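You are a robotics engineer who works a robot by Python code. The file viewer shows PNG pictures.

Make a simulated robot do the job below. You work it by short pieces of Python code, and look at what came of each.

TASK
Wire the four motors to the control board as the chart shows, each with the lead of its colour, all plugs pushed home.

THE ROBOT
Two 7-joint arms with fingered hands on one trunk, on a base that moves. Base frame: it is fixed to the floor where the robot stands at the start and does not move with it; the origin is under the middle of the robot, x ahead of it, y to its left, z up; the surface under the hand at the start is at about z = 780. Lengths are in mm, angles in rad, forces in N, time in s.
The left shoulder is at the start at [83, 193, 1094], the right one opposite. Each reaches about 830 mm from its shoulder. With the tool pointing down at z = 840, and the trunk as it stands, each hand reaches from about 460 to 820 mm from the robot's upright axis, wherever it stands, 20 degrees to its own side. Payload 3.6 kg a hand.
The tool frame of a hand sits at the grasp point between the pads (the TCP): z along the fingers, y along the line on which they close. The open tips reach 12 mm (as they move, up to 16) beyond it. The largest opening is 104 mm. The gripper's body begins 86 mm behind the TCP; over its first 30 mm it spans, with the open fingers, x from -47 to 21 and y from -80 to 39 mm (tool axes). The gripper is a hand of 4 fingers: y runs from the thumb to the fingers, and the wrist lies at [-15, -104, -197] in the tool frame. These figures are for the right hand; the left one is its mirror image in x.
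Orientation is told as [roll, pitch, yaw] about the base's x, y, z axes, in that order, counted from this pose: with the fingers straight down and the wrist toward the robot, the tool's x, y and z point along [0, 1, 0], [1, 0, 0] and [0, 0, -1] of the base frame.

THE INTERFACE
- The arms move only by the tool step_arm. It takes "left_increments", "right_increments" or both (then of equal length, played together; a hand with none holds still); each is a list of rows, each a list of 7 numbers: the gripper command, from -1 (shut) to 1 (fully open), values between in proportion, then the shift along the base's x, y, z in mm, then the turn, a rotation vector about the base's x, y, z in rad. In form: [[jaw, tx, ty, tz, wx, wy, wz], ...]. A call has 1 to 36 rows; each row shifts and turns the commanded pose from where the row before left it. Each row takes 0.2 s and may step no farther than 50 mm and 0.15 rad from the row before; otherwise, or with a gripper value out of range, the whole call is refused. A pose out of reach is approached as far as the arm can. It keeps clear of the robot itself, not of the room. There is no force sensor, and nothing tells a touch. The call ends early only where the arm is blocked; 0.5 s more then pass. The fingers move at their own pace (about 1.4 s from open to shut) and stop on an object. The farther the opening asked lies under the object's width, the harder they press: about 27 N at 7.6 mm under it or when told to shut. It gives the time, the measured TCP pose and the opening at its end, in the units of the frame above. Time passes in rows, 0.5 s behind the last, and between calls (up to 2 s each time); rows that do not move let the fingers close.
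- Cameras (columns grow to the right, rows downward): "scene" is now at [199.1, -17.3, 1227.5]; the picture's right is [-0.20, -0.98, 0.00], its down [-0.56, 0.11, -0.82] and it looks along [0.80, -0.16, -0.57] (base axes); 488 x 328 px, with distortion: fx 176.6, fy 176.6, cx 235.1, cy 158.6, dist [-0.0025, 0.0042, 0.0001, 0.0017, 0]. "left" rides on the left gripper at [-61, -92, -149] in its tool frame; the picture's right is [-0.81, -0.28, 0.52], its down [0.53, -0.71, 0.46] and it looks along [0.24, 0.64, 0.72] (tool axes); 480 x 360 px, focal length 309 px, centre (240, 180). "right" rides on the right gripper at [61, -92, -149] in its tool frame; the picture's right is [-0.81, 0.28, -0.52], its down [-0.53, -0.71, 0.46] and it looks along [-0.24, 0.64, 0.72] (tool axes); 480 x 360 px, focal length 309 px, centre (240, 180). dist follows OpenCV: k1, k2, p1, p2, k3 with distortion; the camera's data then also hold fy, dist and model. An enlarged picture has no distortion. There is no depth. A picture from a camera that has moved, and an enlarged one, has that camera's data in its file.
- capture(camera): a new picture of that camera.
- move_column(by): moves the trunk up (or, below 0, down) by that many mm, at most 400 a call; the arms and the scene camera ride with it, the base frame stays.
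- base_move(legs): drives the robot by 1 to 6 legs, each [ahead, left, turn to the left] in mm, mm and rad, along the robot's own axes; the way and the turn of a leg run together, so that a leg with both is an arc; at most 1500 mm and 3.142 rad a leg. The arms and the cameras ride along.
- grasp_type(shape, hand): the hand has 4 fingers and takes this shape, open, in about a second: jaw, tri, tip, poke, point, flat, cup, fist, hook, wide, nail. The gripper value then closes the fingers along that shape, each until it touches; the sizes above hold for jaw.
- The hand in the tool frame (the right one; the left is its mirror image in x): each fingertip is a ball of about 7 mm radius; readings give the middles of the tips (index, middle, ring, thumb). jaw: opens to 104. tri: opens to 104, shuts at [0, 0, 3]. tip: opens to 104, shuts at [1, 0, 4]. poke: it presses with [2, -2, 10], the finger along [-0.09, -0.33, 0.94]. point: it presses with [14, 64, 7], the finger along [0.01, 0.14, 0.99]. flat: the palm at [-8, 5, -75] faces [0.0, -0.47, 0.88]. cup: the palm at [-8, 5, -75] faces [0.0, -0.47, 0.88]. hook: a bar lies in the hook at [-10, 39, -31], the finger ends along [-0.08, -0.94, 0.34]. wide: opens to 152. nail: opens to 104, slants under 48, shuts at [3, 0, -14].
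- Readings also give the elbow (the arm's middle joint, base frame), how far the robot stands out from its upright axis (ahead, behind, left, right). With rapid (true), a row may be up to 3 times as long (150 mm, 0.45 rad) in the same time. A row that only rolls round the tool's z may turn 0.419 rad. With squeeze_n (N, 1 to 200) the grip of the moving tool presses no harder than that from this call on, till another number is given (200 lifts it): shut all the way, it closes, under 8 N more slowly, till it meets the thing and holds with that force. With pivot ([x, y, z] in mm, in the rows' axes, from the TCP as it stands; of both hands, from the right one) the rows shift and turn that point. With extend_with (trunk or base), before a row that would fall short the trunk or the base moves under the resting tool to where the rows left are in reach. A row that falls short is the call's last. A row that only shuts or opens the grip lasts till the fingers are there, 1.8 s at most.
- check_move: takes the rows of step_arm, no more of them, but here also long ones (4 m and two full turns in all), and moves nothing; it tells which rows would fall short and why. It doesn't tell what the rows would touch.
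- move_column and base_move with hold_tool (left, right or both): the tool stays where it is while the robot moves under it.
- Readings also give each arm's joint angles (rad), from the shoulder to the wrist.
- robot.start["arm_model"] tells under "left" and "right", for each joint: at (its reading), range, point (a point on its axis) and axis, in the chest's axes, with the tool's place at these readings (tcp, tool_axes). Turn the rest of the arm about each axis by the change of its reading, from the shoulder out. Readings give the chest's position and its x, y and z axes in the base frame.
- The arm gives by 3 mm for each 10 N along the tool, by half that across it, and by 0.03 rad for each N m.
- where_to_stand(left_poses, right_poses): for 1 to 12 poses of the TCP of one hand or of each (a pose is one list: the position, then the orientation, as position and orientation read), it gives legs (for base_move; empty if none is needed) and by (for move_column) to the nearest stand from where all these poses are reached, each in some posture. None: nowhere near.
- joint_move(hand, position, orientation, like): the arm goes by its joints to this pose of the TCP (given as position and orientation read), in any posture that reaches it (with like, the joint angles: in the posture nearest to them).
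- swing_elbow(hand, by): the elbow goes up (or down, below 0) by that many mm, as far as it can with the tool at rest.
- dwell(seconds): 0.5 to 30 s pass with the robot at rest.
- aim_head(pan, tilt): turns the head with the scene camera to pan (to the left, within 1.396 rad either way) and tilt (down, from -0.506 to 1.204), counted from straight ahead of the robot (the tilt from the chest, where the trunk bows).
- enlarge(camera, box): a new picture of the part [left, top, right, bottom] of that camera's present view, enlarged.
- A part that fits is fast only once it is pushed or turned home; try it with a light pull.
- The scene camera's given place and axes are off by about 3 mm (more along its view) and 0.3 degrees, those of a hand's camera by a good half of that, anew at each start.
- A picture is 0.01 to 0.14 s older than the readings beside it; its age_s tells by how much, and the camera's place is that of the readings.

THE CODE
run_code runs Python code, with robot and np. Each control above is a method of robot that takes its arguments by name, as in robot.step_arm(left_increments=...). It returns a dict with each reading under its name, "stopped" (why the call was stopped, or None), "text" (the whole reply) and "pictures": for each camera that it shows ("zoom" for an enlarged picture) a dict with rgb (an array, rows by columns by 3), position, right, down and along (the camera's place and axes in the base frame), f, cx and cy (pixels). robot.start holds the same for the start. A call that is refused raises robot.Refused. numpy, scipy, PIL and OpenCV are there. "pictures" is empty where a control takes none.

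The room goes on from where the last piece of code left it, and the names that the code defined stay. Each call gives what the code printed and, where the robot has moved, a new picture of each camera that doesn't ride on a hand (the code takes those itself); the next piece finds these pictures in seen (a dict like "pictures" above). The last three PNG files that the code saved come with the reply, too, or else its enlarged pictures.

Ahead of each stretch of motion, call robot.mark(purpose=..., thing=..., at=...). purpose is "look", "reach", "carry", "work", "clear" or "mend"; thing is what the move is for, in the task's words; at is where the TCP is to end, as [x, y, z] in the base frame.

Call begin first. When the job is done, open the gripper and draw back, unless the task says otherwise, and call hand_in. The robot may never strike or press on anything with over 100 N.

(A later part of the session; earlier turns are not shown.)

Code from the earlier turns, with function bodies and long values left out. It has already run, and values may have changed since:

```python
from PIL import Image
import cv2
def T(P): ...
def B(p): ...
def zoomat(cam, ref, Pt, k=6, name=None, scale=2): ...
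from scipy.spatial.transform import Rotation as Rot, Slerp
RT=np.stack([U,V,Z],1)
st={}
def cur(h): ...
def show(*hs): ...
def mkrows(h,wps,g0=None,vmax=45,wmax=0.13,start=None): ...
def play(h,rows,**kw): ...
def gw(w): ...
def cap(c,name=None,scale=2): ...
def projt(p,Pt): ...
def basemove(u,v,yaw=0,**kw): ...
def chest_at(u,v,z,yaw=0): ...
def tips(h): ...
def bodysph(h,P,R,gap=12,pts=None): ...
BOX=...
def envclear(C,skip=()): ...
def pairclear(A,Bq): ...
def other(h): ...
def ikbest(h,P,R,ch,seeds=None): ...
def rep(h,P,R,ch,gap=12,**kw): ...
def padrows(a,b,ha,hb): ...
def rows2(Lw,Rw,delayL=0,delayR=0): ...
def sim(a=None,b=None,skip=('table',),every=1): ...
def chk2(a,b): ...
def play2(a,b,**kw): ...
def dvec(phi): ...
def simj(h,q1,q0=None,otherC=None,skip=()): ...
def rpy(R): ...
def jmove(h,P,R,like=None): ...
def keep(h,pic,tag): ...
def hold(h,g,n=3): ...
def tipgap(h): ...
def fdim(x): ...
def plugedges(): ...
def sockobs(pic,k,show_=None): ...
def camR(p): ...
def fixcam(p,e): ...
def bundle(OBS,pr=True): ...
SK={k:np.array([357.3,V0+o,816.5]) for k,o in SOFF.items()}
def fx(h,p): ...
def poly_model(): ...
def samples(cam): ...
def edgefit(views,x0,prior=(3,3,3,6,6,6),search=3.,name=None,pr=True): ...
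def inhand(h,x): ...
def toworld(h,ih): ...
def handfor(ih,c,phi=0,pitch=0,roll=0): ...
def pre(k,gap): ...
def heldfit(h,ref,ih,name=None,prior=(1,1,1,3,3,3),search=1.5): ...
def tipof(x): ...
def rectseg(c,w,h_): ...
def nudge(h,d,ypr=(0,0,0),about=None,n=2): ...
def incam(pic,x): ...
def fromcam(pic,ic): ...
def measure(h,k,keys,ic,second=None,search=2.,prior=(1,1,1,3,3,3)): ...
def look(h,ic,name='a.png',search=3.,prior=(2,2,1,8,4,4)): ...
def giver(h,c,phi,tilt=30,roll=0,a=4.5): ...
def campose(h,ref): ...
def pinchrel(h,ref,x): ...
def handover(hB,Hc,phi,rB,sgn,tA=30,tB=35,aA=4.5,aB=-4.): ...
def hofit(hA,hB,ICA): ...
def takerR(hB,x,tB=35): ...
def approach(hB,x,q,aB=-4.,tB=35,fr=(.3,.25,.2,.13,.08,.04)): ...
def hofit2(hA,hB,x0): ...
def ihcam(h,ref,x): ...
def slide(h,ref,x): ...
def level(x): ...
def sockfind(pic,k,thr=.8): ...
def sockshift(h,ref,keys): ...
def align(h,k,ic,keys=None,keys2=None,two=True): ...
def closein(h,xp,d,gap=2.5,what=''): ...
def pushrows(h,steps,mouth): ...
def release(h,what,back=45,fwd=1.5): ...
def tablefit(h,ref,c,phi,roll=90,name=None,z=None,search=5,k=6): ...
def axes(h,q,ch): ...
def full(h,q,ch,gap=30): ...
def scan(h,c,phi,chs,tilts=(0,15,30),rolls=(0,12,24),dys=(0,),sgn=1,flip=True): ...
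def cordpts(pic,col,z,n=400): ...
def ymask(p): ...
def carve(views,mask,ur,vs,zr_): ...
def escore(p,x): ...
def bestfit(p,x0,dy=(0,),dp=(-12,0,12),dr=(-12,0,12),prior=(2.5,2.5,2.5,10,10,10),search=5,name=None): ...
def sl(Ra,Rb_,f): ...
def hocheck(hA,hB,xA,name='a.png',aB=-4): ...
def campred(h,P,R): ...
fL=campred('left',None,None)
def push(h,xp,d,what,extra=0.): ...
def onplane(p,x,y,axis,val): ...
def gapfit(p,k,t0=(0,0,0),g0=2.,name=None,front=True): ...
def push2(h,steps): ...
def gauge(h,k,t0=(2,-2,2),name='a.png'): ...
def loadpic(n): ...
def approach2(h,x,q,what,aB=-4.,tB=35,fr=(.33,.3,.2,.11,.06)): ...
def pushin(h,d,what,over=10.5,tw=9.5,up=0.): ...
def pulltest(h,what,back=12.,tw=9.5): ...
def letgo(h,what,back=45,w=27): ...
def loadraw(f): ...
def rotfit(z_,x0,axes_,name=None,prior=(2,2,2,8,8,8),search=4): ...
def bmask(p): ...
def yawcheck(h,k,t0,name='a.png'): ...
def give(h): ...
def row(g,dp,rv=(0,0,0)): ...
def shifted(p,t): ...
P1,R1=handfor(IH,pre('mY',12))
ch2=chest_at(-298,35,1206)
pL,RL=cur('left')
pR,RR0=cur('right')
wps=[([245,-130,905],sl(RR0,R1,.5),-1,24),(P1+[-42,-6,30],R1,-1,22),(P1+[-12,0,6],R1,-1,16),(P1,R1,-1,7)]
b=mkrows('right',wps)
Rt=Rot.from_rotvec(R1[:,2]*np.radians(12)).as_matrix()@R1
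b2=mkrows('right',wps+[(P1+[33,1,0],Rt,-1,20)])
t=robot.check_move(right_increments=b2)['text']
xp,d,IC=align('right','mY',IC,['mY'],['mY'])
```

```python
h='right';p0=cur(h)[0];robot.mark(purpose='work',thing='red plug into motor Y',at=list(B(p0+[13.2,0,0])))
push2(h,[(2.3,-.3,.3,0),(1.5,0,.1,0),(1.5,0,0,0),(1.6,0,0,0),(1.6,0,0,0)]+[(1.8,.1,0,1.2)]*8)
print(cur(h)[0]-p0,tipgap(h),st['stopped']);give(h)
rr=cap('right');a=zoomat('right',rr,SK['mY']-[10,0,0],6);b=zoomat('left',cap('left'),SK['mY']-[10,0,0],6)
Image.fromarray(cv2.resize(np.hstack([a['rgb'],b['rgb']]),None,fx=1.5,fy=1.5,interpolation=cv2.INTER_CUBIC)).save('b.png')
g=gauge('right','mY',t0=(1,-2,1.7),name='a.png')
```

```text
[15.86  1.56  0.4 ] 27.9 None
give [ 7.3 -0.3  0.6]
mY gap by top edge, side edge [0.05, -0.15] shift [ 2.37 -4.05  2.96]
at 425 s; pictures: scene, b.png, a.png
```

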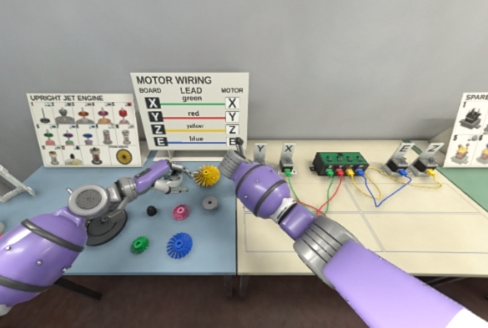

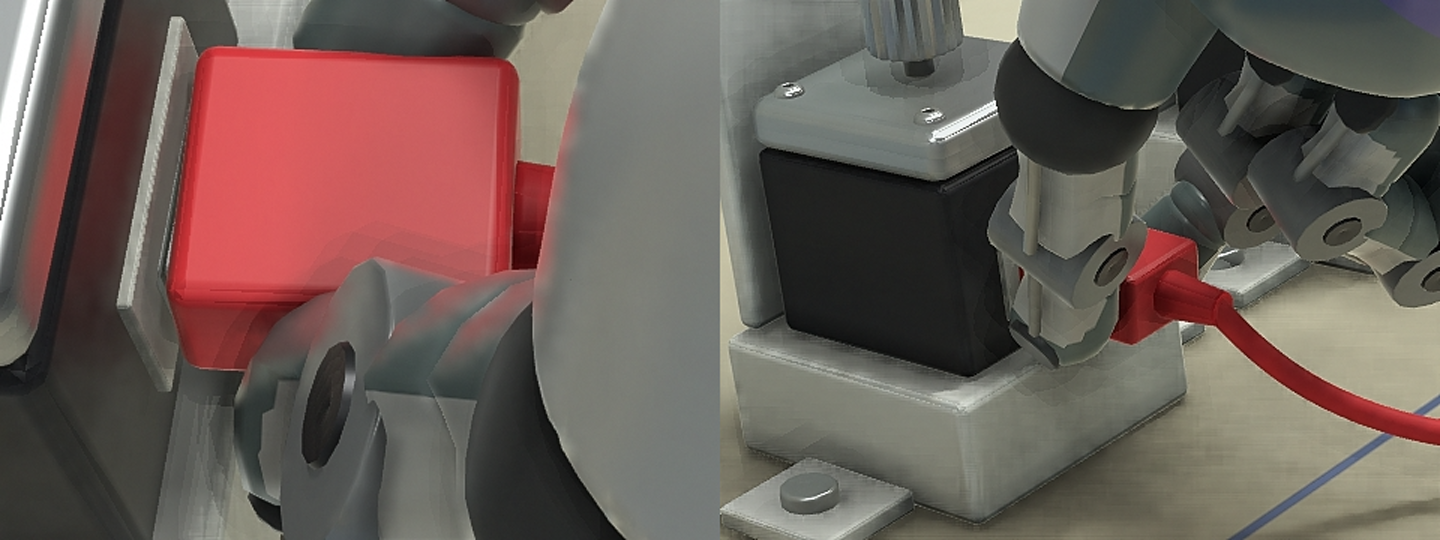

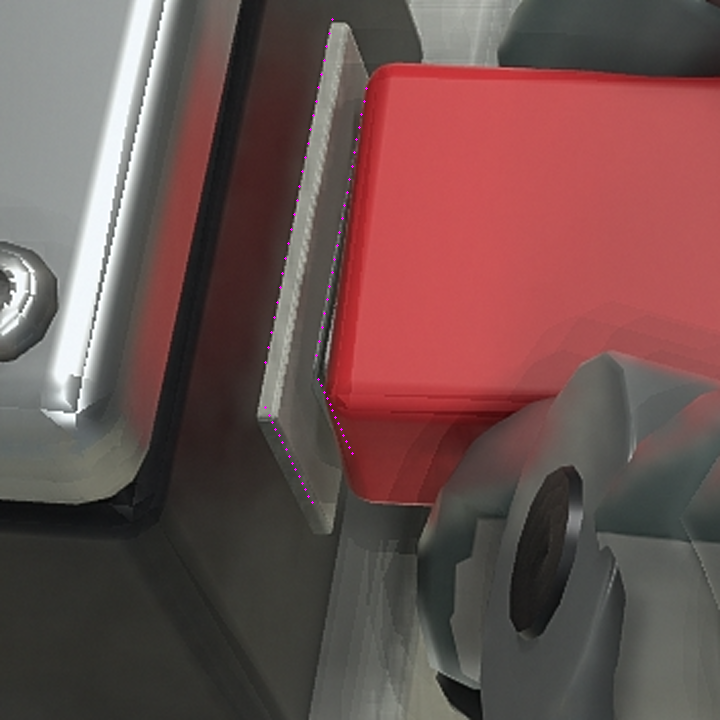

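```python
p0=cur(h)[0]
push2(h,[(.9,.7,0,1.2)]*3)
print(cur(h)[0]-p0,tipgap(h),st['stopped']);give(h)
rr=cap('right');a=zoomat('right',rr,SK['mY']-[10,0,0],6);b=zoomat('left',cap('left'),SK['mY']-[10,0,0],6)
Image.fromarray(cv2.resize(np.hstack([a['rgb'],b['rgb']]),None,fx=1.5,fy=1.5,interpolation=cv2.INTER_CUBIC)).save('b.png')
g=gauge('right','mY',t0=(1,-2,1.7),name='a.png')
```

```text
[ 3.17 -1.42  0.8 ] 27.3 None
give [ 6.9  3.5 -0.6]
mY gap by top edge, side edge [-0.05, -0.1] shift [ 0.84 -3.51  2.3 ]
at 426 s; pictures: scene, b.png, a.png
```

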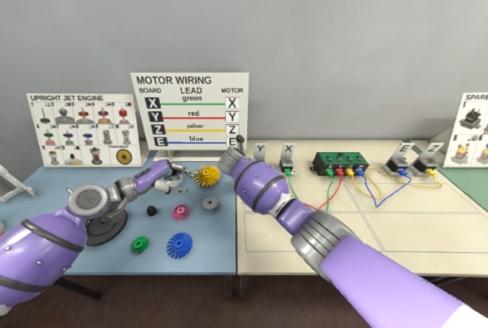

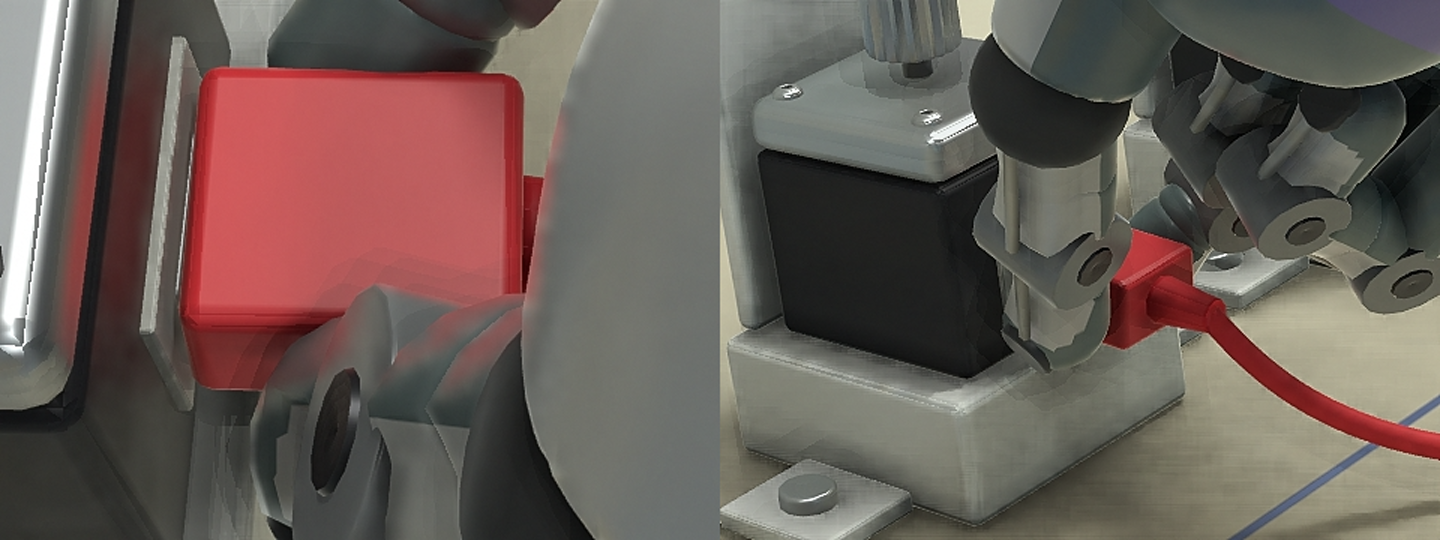

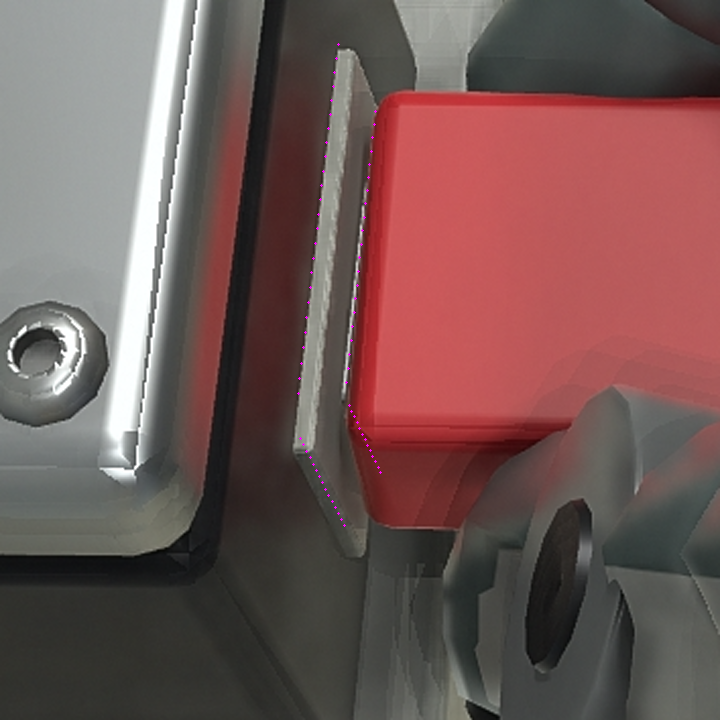

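```python
p0=cur(h)[0];robot.mark(purpose='mend',thing='red plug in motor Y, grip anew to push it home',at=list(B(p0-[6,0,0])))
push2(h,[(-2.3,-.75,0,-3.3)]*4);give(h)
play(h,[[gw(26),0,0,0,0,0,0]]*3);show('right');print(np.round(tips(h),1))
rr=cap('right');t1,C1=sockshift('right',rr,['mY'])
zr=fx('right',zoomat('right',rr,SK['mY']-[10,0,0],5));xh=edgefit([zr],np.r_[SK['mY']+[1,-2,1.7]-[12,0,0],0,0,0],prior=(1.5,1.5,1.5,4,4,4),search=3,name='b.png');q=pinchrel('right',rr,xh)
g=gauge('right','mY',t0=(1,-2,1.7),name='a.png');zoomat('left',cap('left'),SK['mY']-[10,0,0],6,'c.png');
```

```text
give [-0.1 -1.6 -0.5]
right p [343.8 -71.6 817.5] ypr [-91.16   1.38  38.27] w 24.4 q [1.19, 0.051, -0.925, 1.136, -0.274, -1.667, 2.546] elb [  -5.96 -159.37  977.4 ]
base [-289.45   26.79] 0.004 chest [-248.76   27.05 1207.1 ] pitch 0.404 stopped None t 428.8
[[345.9 -92.7 814.6]
 [307.1 -67.3 849.6]
 [289.5 -64.2 846.2]
 [345.6 -50.3 815.5]]
no mY | edgefit [347.02 -67.05 820.93  -0.16   1.58  -2.33] n [199]
pinch in plug axes [ 1.26 -1.96 -3.49] pinch line [-0.01 -1.   -0.06]
mY gap by top edge, side edge [0.0, -0.25] shift [ 1.15 -2.3   1.92]
at 429 s; pictures: scene, b.png, a.png, c.png
```

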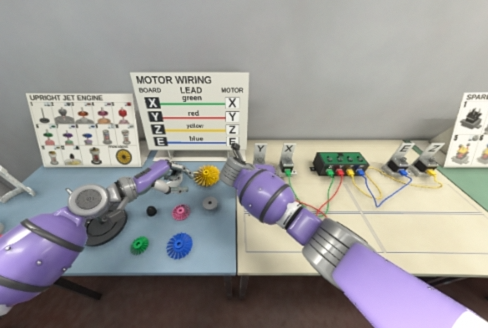

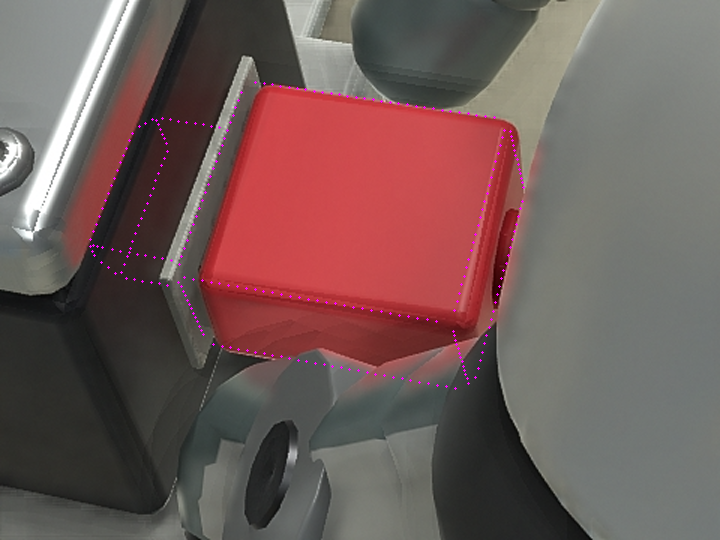

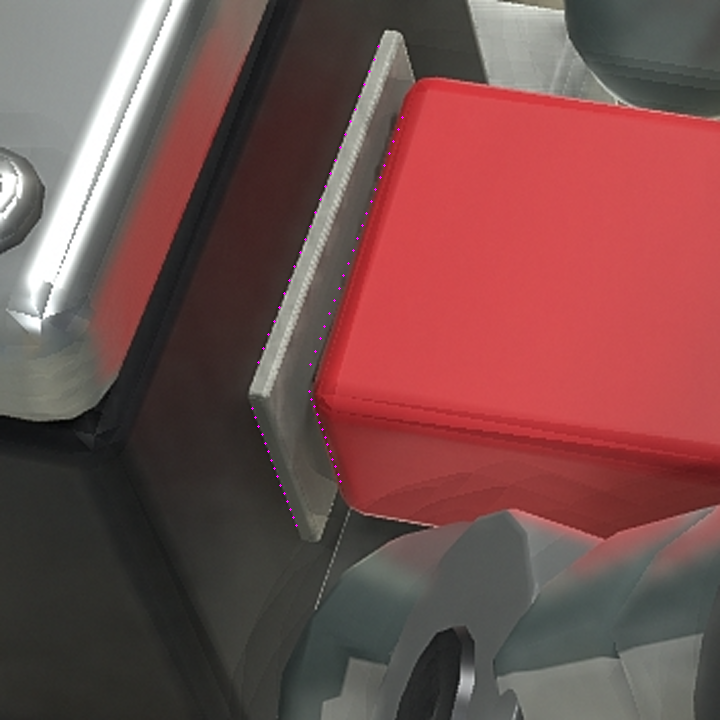

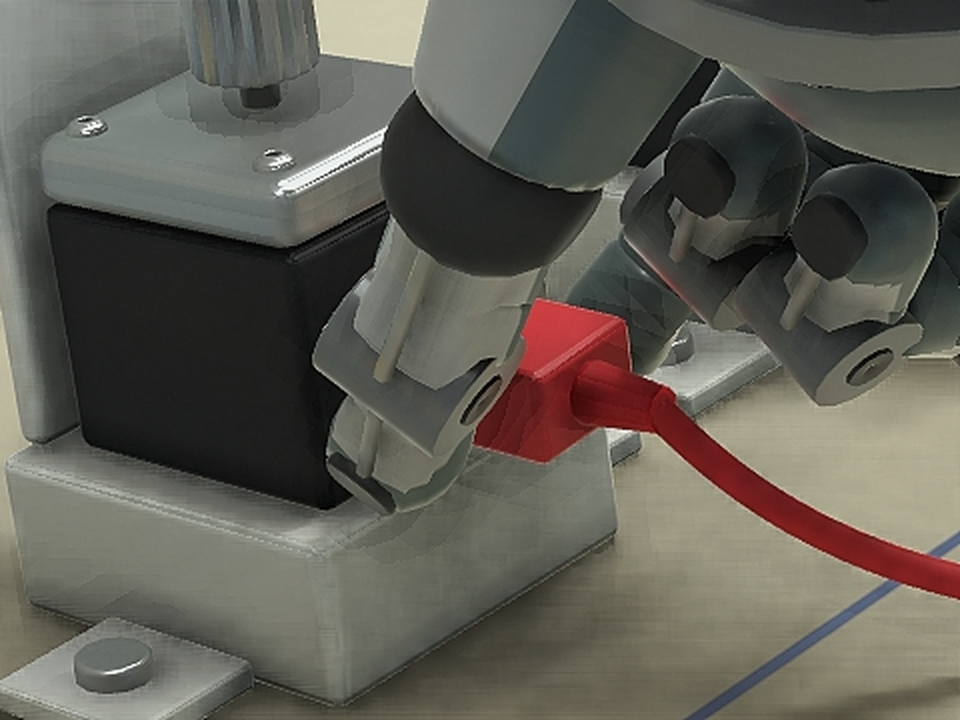

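```python
rv=np.array([0,0,np.radians(1.0)])
play(h,[row(gw(24),[-4,.3,.5],rv*.6),row(gw(20),[-2.4,.2,.3],rv*.4)]+[row(-1,[0,0,0])]*3);print(tipgap(h));give(h)
rr=cap('right');zr=fx('right',zoomat('right',rr,SK['mY']-[10,0,0],5));xh=edgefit([zr],np.r_[346.5,-68.5,818.4,0,0,0],prior=(1,1,.7,3,3,3),search=3,name='b.png');q=pinchrel('right',rr,xh)
zoomat('left',cap('left'),SK['mY']-[10,0,0],6,'c.png');
```

```text
26.6
give [0.8 0.6 0.3]
edgefit [348.9  -67.96 819.42   0.59   1.72  -0.  ] n [157]
pinch in plug axes [-6.18 -0.14 -1.71] pinch line [-0.01 -1.   -0.02]
at 431 s; pictures: scene, b.png, c.png
```

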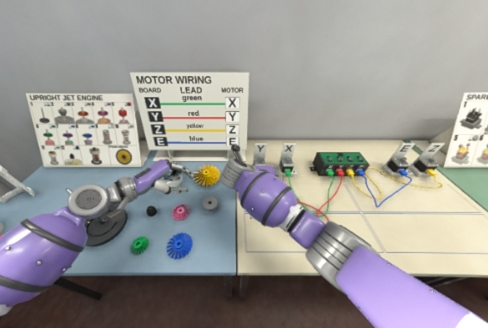

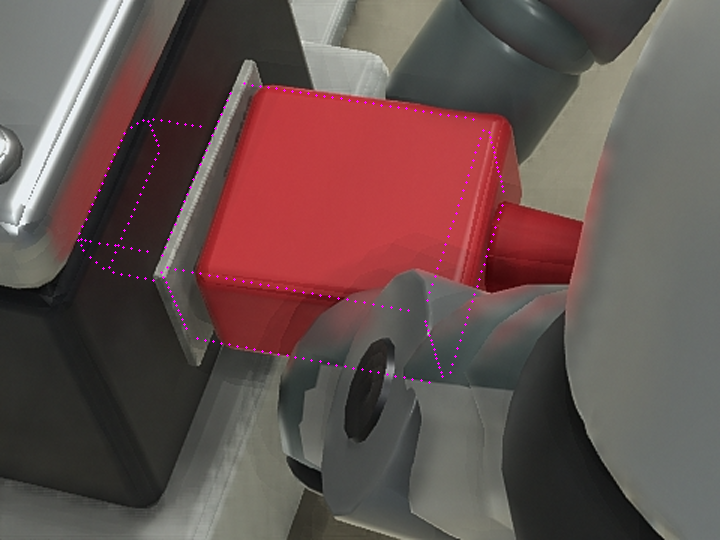

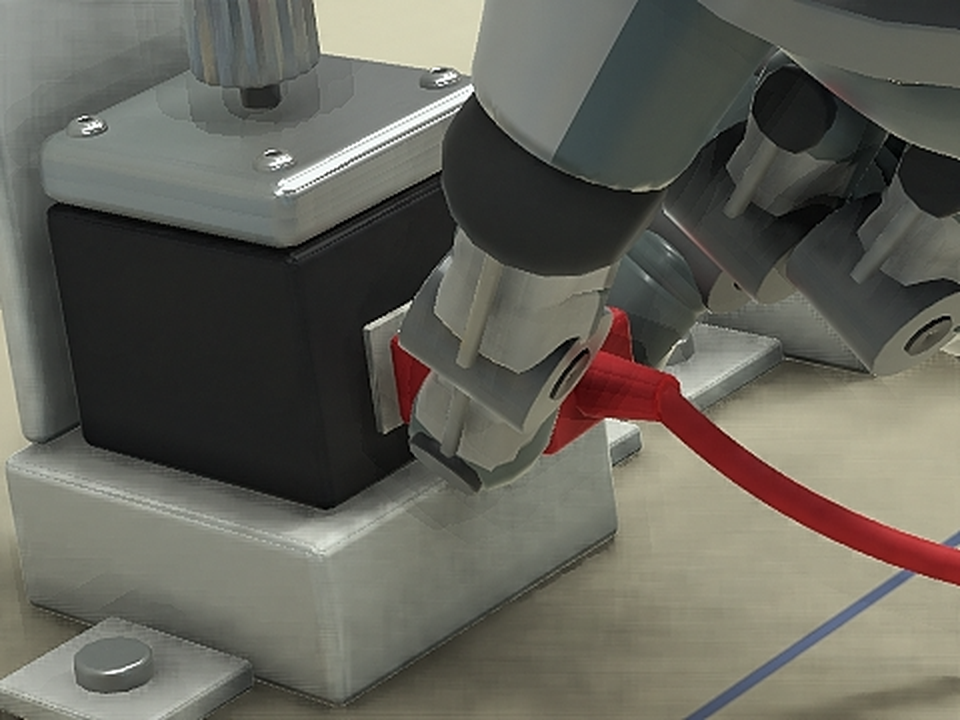

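```python
p0=cur(h)[0];robot.mark(purpose='work',thing='red plug into motor Y',at=list(B(p0+[2,0,0])))
push2(h,[(1.6,.1,0,1.5)]*7)
print(cur(h)[0]-p0,tipgap(h),st['stopped']);give(h)
rr=cap('right');a=zoomat('right',rr,SK['mY']-[10,0,0],6);b=zoomat('left',cap('left'),SK['mY']-[10,0,0],6)
Image.fromarray(cv2.resize(np.hstack([a['rgb'],b['rgb']]),None,fx=1.5,fy=1.5,interpolation=cv2.INTER_CUBIC)).save('b.png')
g=gauge('right','mY',t0=(1,-2,1.7),name='a.png')
```

```text
[4.17 1.22 0.6 ] 26.2 None
give [ 7.7  0.1 -0.4]
mY gap by top edge, side edge [-0.4, -0.85] shift [ 1.26 -2.93  2.18]
at 433 s; pictures: scene, b.png, a.png
```

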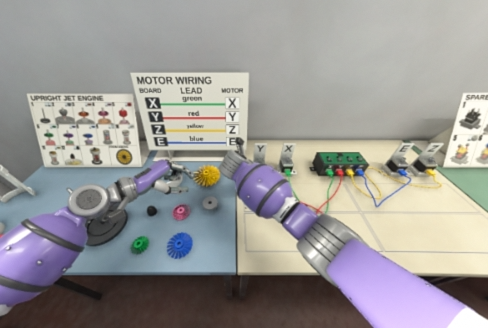

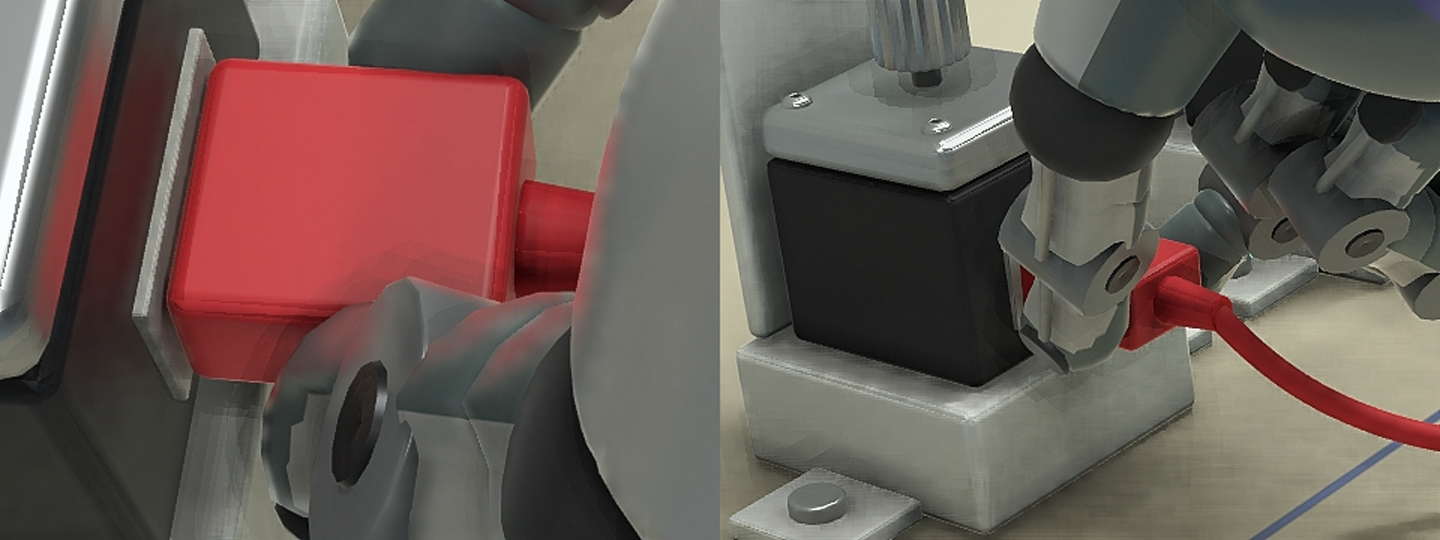

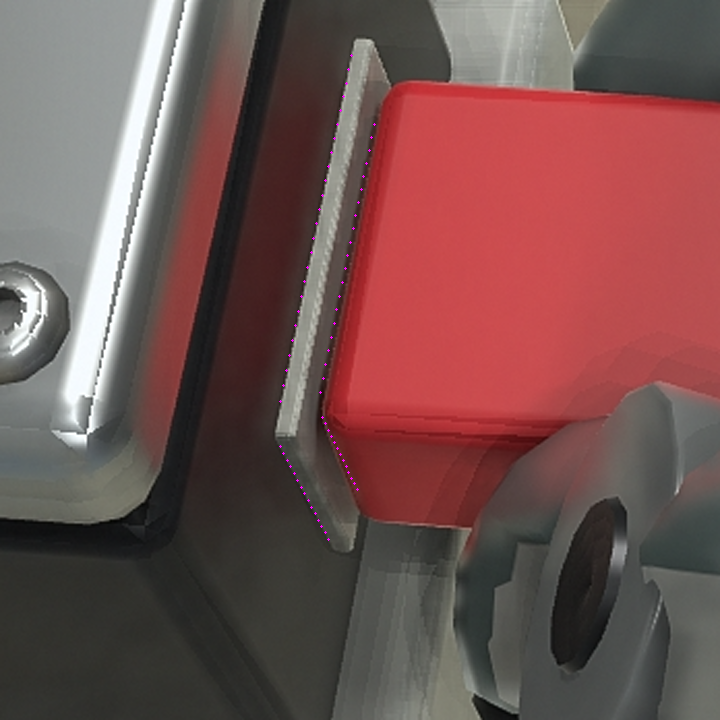

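```python
p0=cur(h)[0]
push2(h,[(1.25,.15,0,.9)]*2)
print(cur(h)[0]-p0,tipgap(h),st['stopped']);give(h)
g=gauge('right','mY',t0=(1,-2,1.7),name='a.png')
```

```text
[4.28 0.73 1.1 ] 28.2 None
give [ 5.4  0.3 -1.8]
mY gap by top edge, side edge [-1.3, -1.0] shift [ 1.06 -2.42  1.89]
at 434 s; pictures: scene, a.png
```

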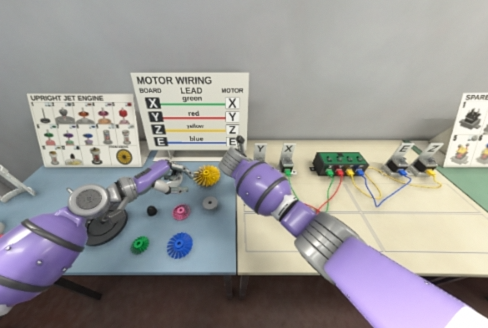

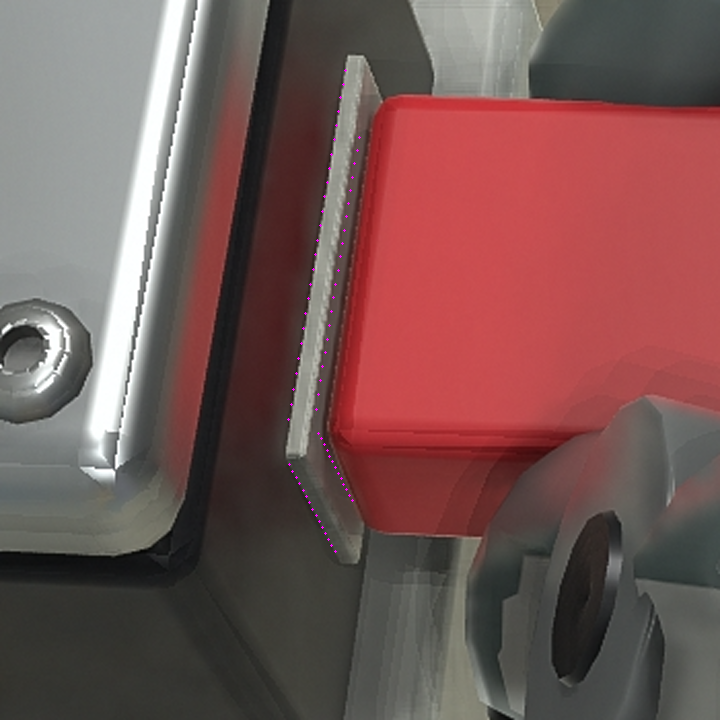

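```python
pulltest('right','red plug in motor Y',back=10.,tw=11.);give(h)
g=gauge('right','mY',t0=(1,-2,1.7),name='a.png');zoomat('left',cap('left'),SK['mY']-[10,0,0],6,'b.png');show()
```

```text
moved [-3.67 -1.11 -1.1 ] 26.9 [-0.1, 13.5, 2.8] [-2.6, -13.3, 2.7]
give [-1.3  0.2 -0.9]
mY gap by top edge, side edge [-0.5, -0.5] shift [ 1.49 -1.79  1.76]
left p [207.03 170.14 923.4 ] ypr [-24.69 -35.07 -30.14] w 22.6 q [0.534, 0.817, -0.26, 1.888, 1.737, -0.559, -0.506] elb [-185.01  442.69  983.9 ]
right p [341.66 -69.05 818.9 ] ypr [-91.04   2.41  37.76] w 16.2 q [1.185, 0.061, -0.925, 1.164, -0.255, -1.679, 2.545] elb [  -4.39 -161.4   980.4 ]
base [-289.36   26.83] 0.004 chest [-247.57   27.59 1207.5 ] pitch 0.403 stopped None t 434.6
at 435 s; pictures: scene, a.png, b.png
```

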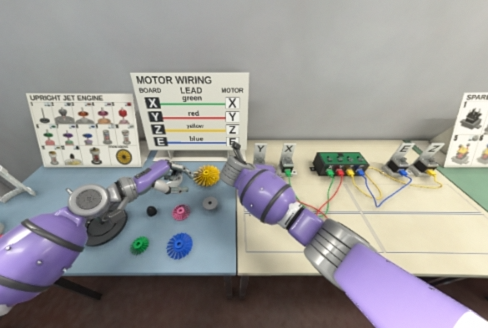

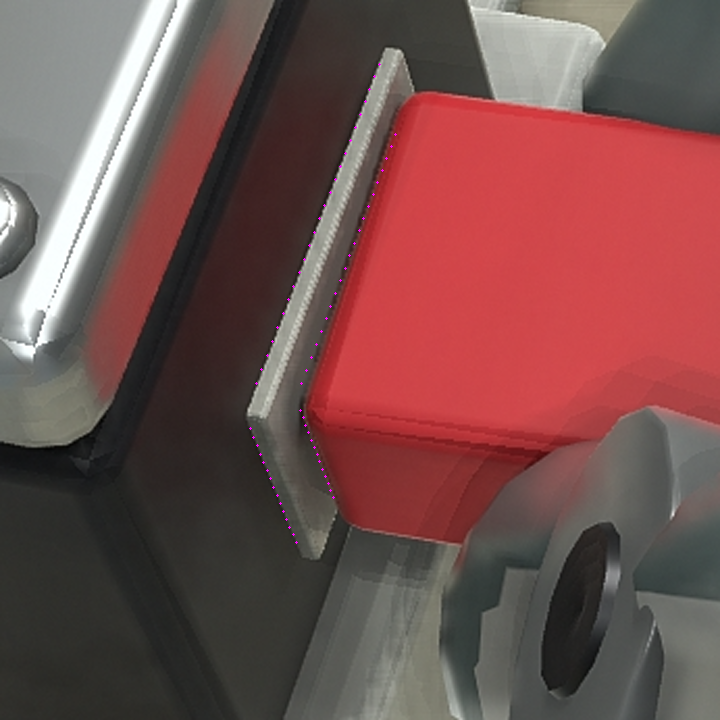

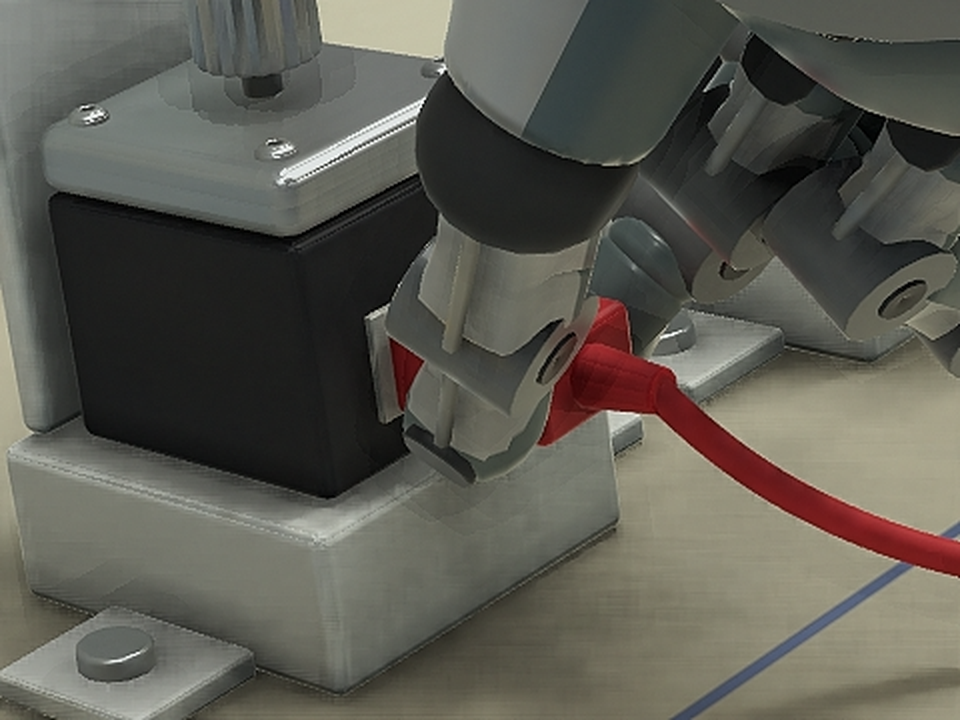

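```python
p0=cur(h)[0];robot.mark(purpose='work',thing='red plug into motor Y',at=list(B(p0+[2,0,0])))
push2(h,[(1.9,.25,0,1.5)]*5);give(h);g=gauge('right','mY',t0=(1,-2,1.7),name='b.png')
p,R=cur(h);robot.mark(purpose='clear',thing='red plug in motor Y',at=list(B(p-45*R[:,2])))
push2(h,[(-2.3,-.3,0,-2.3)]*3);give(h)
play(h,[[gw(27),0,0,0,0,0,0]]*3)
g=gauge('right','mY',t0=(1,-2,1.7),name='a.png');print(np.round(tips(h),1))
```

```text
give [ 5.2  2.  -0.5]
mY gap by top edge, side edge [-1.3, -0.05] shift [ 1.65 -2.48  2.09]
give [ 1.1  0.6 -2. ]
mY gap by top edge, side edge [0.0, -0.3] shift [ 1.34 -3.66  2.67]
[[346.1 -87.2 813.8]
 [305.8 -64.8 851.9]
 [290.  -60.5 847.5]
 [346.5 -46.4 816.6]]
at 439 s; pictures: scene, b.png, a.png
```

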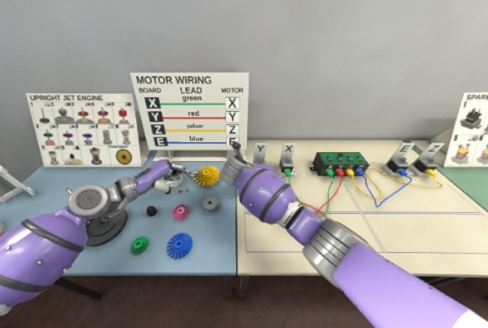

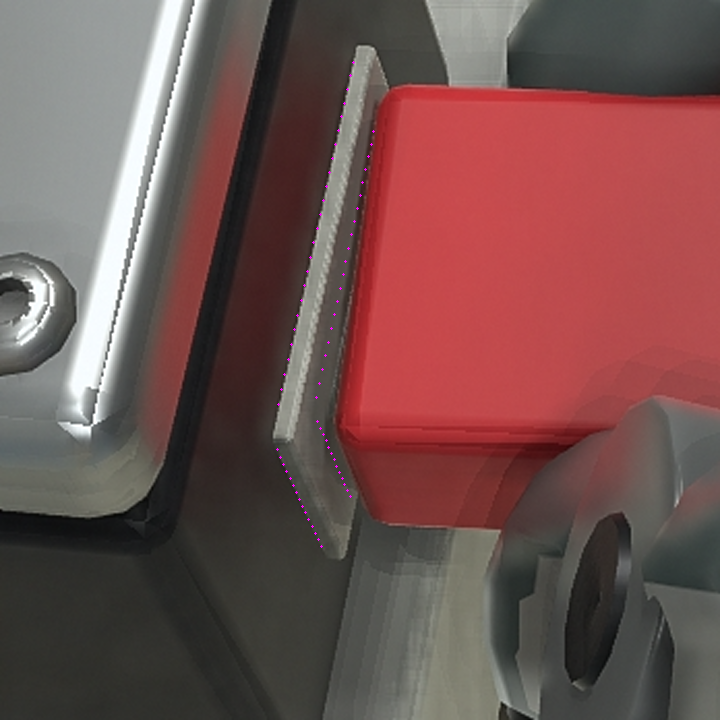

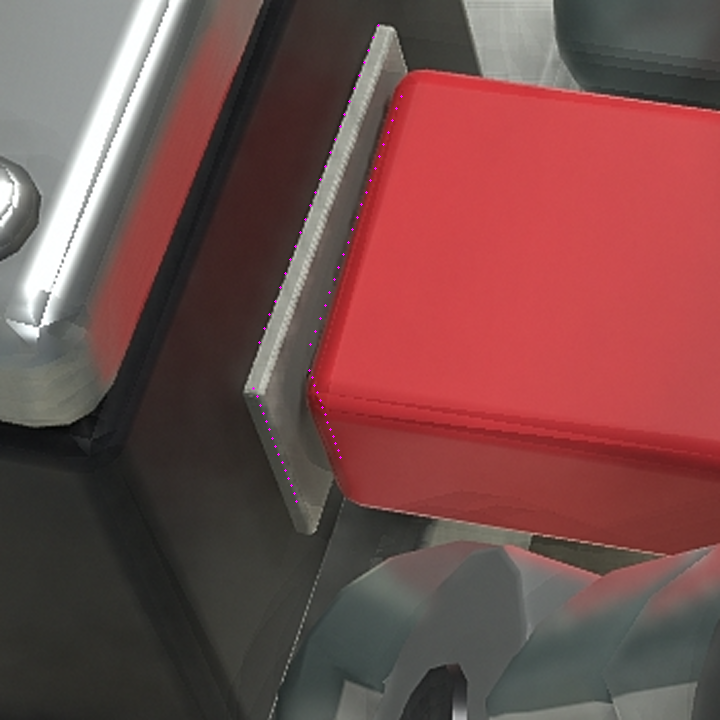

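```python
import os,json
fs=sorted([f for f in os.listdir('pics') if f.endswith('.json')]);print(len(fs),fs[:3],fs[-3:])
recs=[]
for f in fs:
    j=json.load(open('pics/'+f))
    if 'position' not in j or j.get('f',0)<1500:continue
    P=T(np.array(j['position']));al=RT.T@np.array(j['along'])
    for k in SK:
        dist=np.linalg.norm(SK[k]-P)
        if dist<260:
            jj={kk:(np.array(v) if isinstance(v,list) else v) for kk,v in j.items()}
            try:uv=projt(jj,SK[k])
            except Exception as e:continue
            if 60<uv[0]<420 and 40<uv[1]<400:recs.append((k,f,round(dist),os.path.getmtime('pics/'+f)))
recs.sort(key=lambda r:r[3])
for k in SK:print(k,[(r[1][:-5],r[2]) for r in recs if r[0]==k][-8:])
```

```text
933 ['000_left.json', '000_right.json', '000_scene.json'] ['996_scene.json', '998_left.json', '999_zoom.json']
mY [('1174_zoom', 189), ('1181_zoom', 192), ('1188_zoom', 191), ('1192_zoom', 191), ('1197_zoom', 190), ('1202_zoom', 192), ('1209_zoom', 191), ('1214_zoom', 190)]
mX [('366_zoom', 197), ('371_zoom', 197), ('372_zoom', 197), ('380_zoom', 193), ('384_zoom', 193), ('388_zoom', 193), ('391_zoom', 193), ('398_zoom', 232)]
bX [('264_zoom', 194), ('268_zoom', 195), ('273_zoom', 194), ('277_zoom', 194), ('281_zoom', 194), ('284_zoom', 195), ('288_zoom', 194), ('293_zoom', 233)]
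bY [('1052_zoom', 189), ('1056_zoom', 190), ('1060_zoom', 190), ('1065_zoom', 190), ('234_zoom', 178), ('244_zoom', 181), ('256_zoom', 177), ('269_zoom', 178)]
bZ [('646_zoom', 202), ('647_zoom', 202), ('655_zoom', 195), ('656_zoom', 195), ('663_zoom', 191), ('669_zoom', 193)]
bE [('810_zoom', 196), ('816_zoom', 197), ('822_zoom', 198), ('831_zoom', 196), ('840_zoom', 194), ('847_zoom', 192), ('854_zoom', 191), ('861_zoom', 194)]
mE [('895_zoom', 200), ('902_zoom', 198), ('903_zoom', 198), ('911_zoom', 196), ('918_zoom', 195), ('925_zoom', 195), ('930_zoom', 196)]
mZ [('582_zoom', 190), ('588_zoom', 191), ('594_zoom', 190), ('598_zoom', 190), ('601_zoom', 192), ('604_zoom', 189), ('610_zoom', 192), ('620_zoom', 232)]
at 439 s; pictures: none, as the robot has not moved
```

```python
def tile(names,name,cols=4,sz=400):
    ims=[]
    for k,n in names:
        p=loadraw(n+'.json');uv=projt(p,SK[k]);sc_=p['f']/np.linalg.norm(B(SK[k])-p['position'])
        hw=17*sc_;M=np.array([[sz/(2*hw),0,sz/2-uv[0]*sz/(2*hw)],[0,sz/(2*hw),sz/2-uv[1]*sz/(2*hw)]])
        im=cv2.warpAffine(p['rgb'][...,:3].copy(),M,(sz,sz),flags=cv2.INTER_CUBIC);cv2.putText(im,k+' '+n[:-5],(5,20),0,.7,(255,255,0),2);ims.append(im)
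    while len(ims)%cols:ims.append(np.zeros_like(ims[0]))
    Image.fromarray(np.vstack([np.hstack(ims[i:i+cols]) for i in range(0,len(ims),cols)])).save(name)
tile([('mX','384_zoom'),('mX','388_zoom'),('mX','391_zoom'),('mX','398_zoom'),('mZ','601_zoom'),('mZ','604_zoom'),('mZ','610_zoom'),('mZ','620_zoom')],'a.png')
tile([('mE','918_zoom'),('mE','925_zoom'),('mE','930_zoom'),('mY','1214_zoom'),('bX','284_zoom'),('bX','288_zoom'),('bX','293_zoom'),('bY','1065_zoom')],'b.png')
tile([('bZ','663_zoom'),('bZ','669_zoom'),('bE','854_zoom'),('bE','861_zoom')],'c.png')
```

```text
at 439 s; pictures: a.png, b.png, c.png
```

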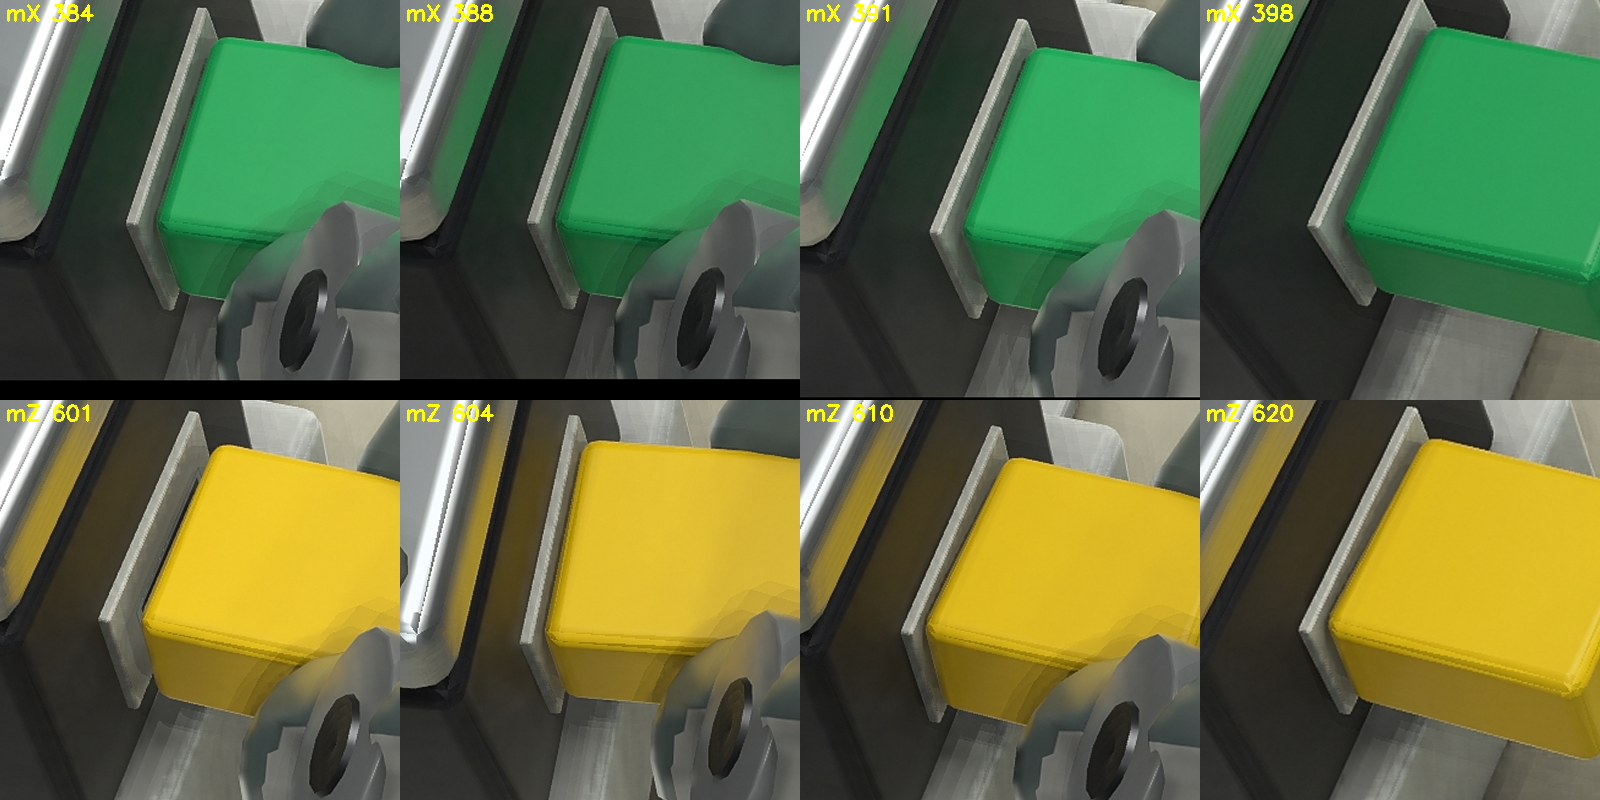

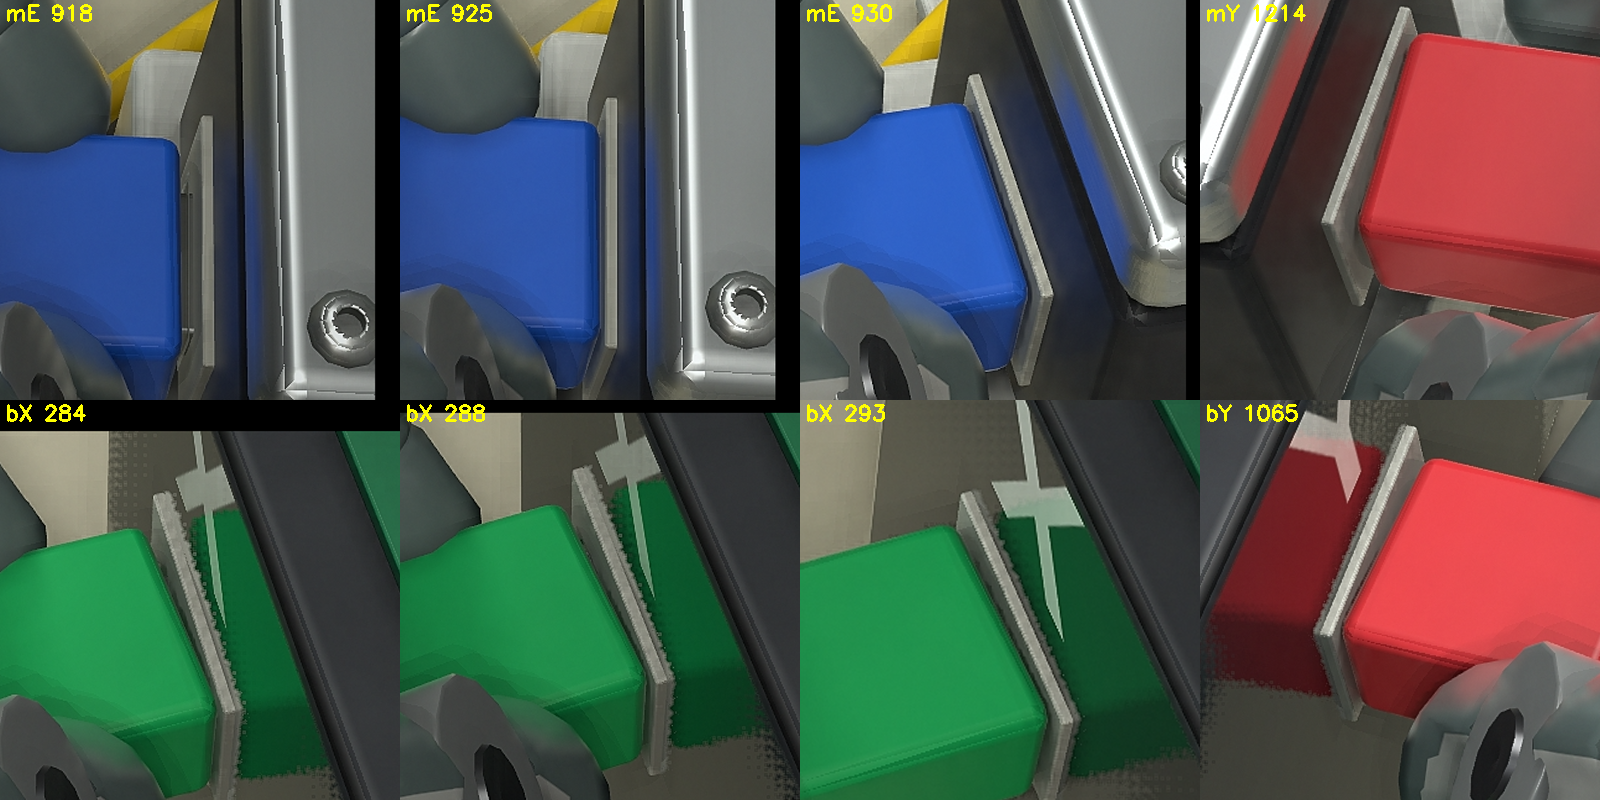

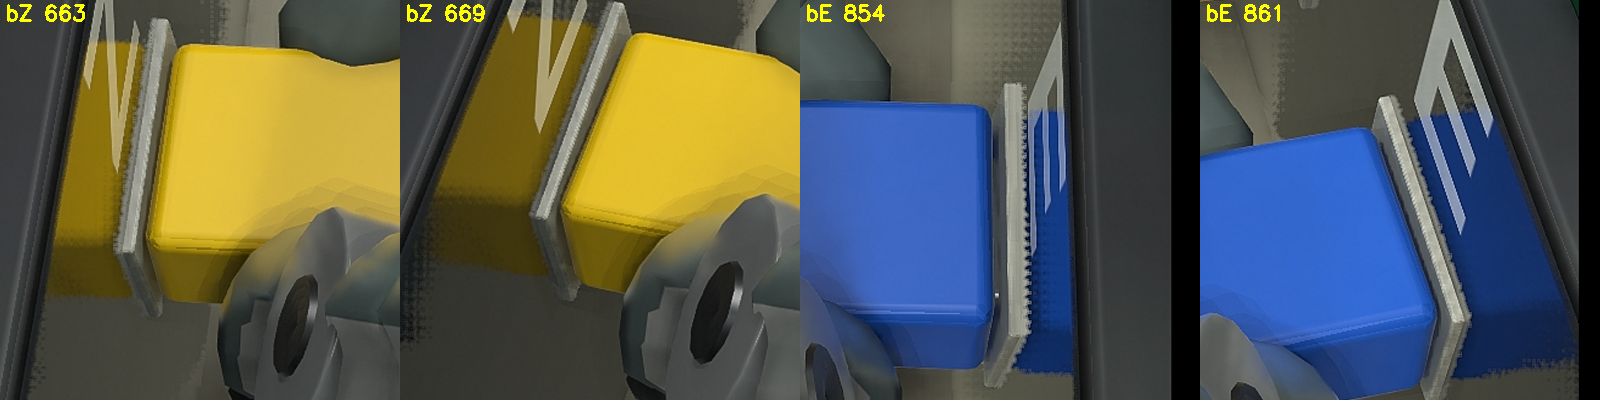

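```python
tile([('mY',n+'_zoom') for n in('1174','1181','1188','1192','1197','1202','1209','1214')],'a.png')
print([(r[1][:-5],r[2]) for r in recs if r[0]=='mY'])
tile([('bY',n+'_zoom') for n in('1052','1056','1060','1065')]+[('mX',n+'_zoom') for n in('371','380','384','388')],'b.png')
print([(r[1][:-5],r[2]) for r in recs if r[0]=='mZ'])
```

```text
[('1132_zoom', 199), ('1133_zoom', 199), ('1143_zoom', 194), ('1144_zoom', 194), ('1152_zoom', 189), ('1156_zoom', 189), ('1161_zoom', 188), ('1165_zoom', 188), ('1171_zoom', 189), ('1172_zoom', 189), ('1174_zoom', 189), ('1181_zoom', 192), ('1188_zoom', 191), ('1192_zoom', 191), ('1197_zoom', 190), ('1202_zoom', 192), ('1209_zoom', 191), ('1214_zoom', 190)]
[('536_zoom', 199), ('544_zoom', 199), ('551_zoom', 195), ('552_zoom', 195), ('559_zoom', 188), ('565_zoom', 189), ('573_zoom', 189), ('576_zoom', 188), ('582_zoom', 190), ('588_zoom', 191), ('594_zoom', 190), ('598_zoom', 190), ('601_zoom', 192), ('604_zoom', 189), ('610_zoom', 192), ('620_zoom', 232)]
at 439 s; pictures: a.png, b.png
```

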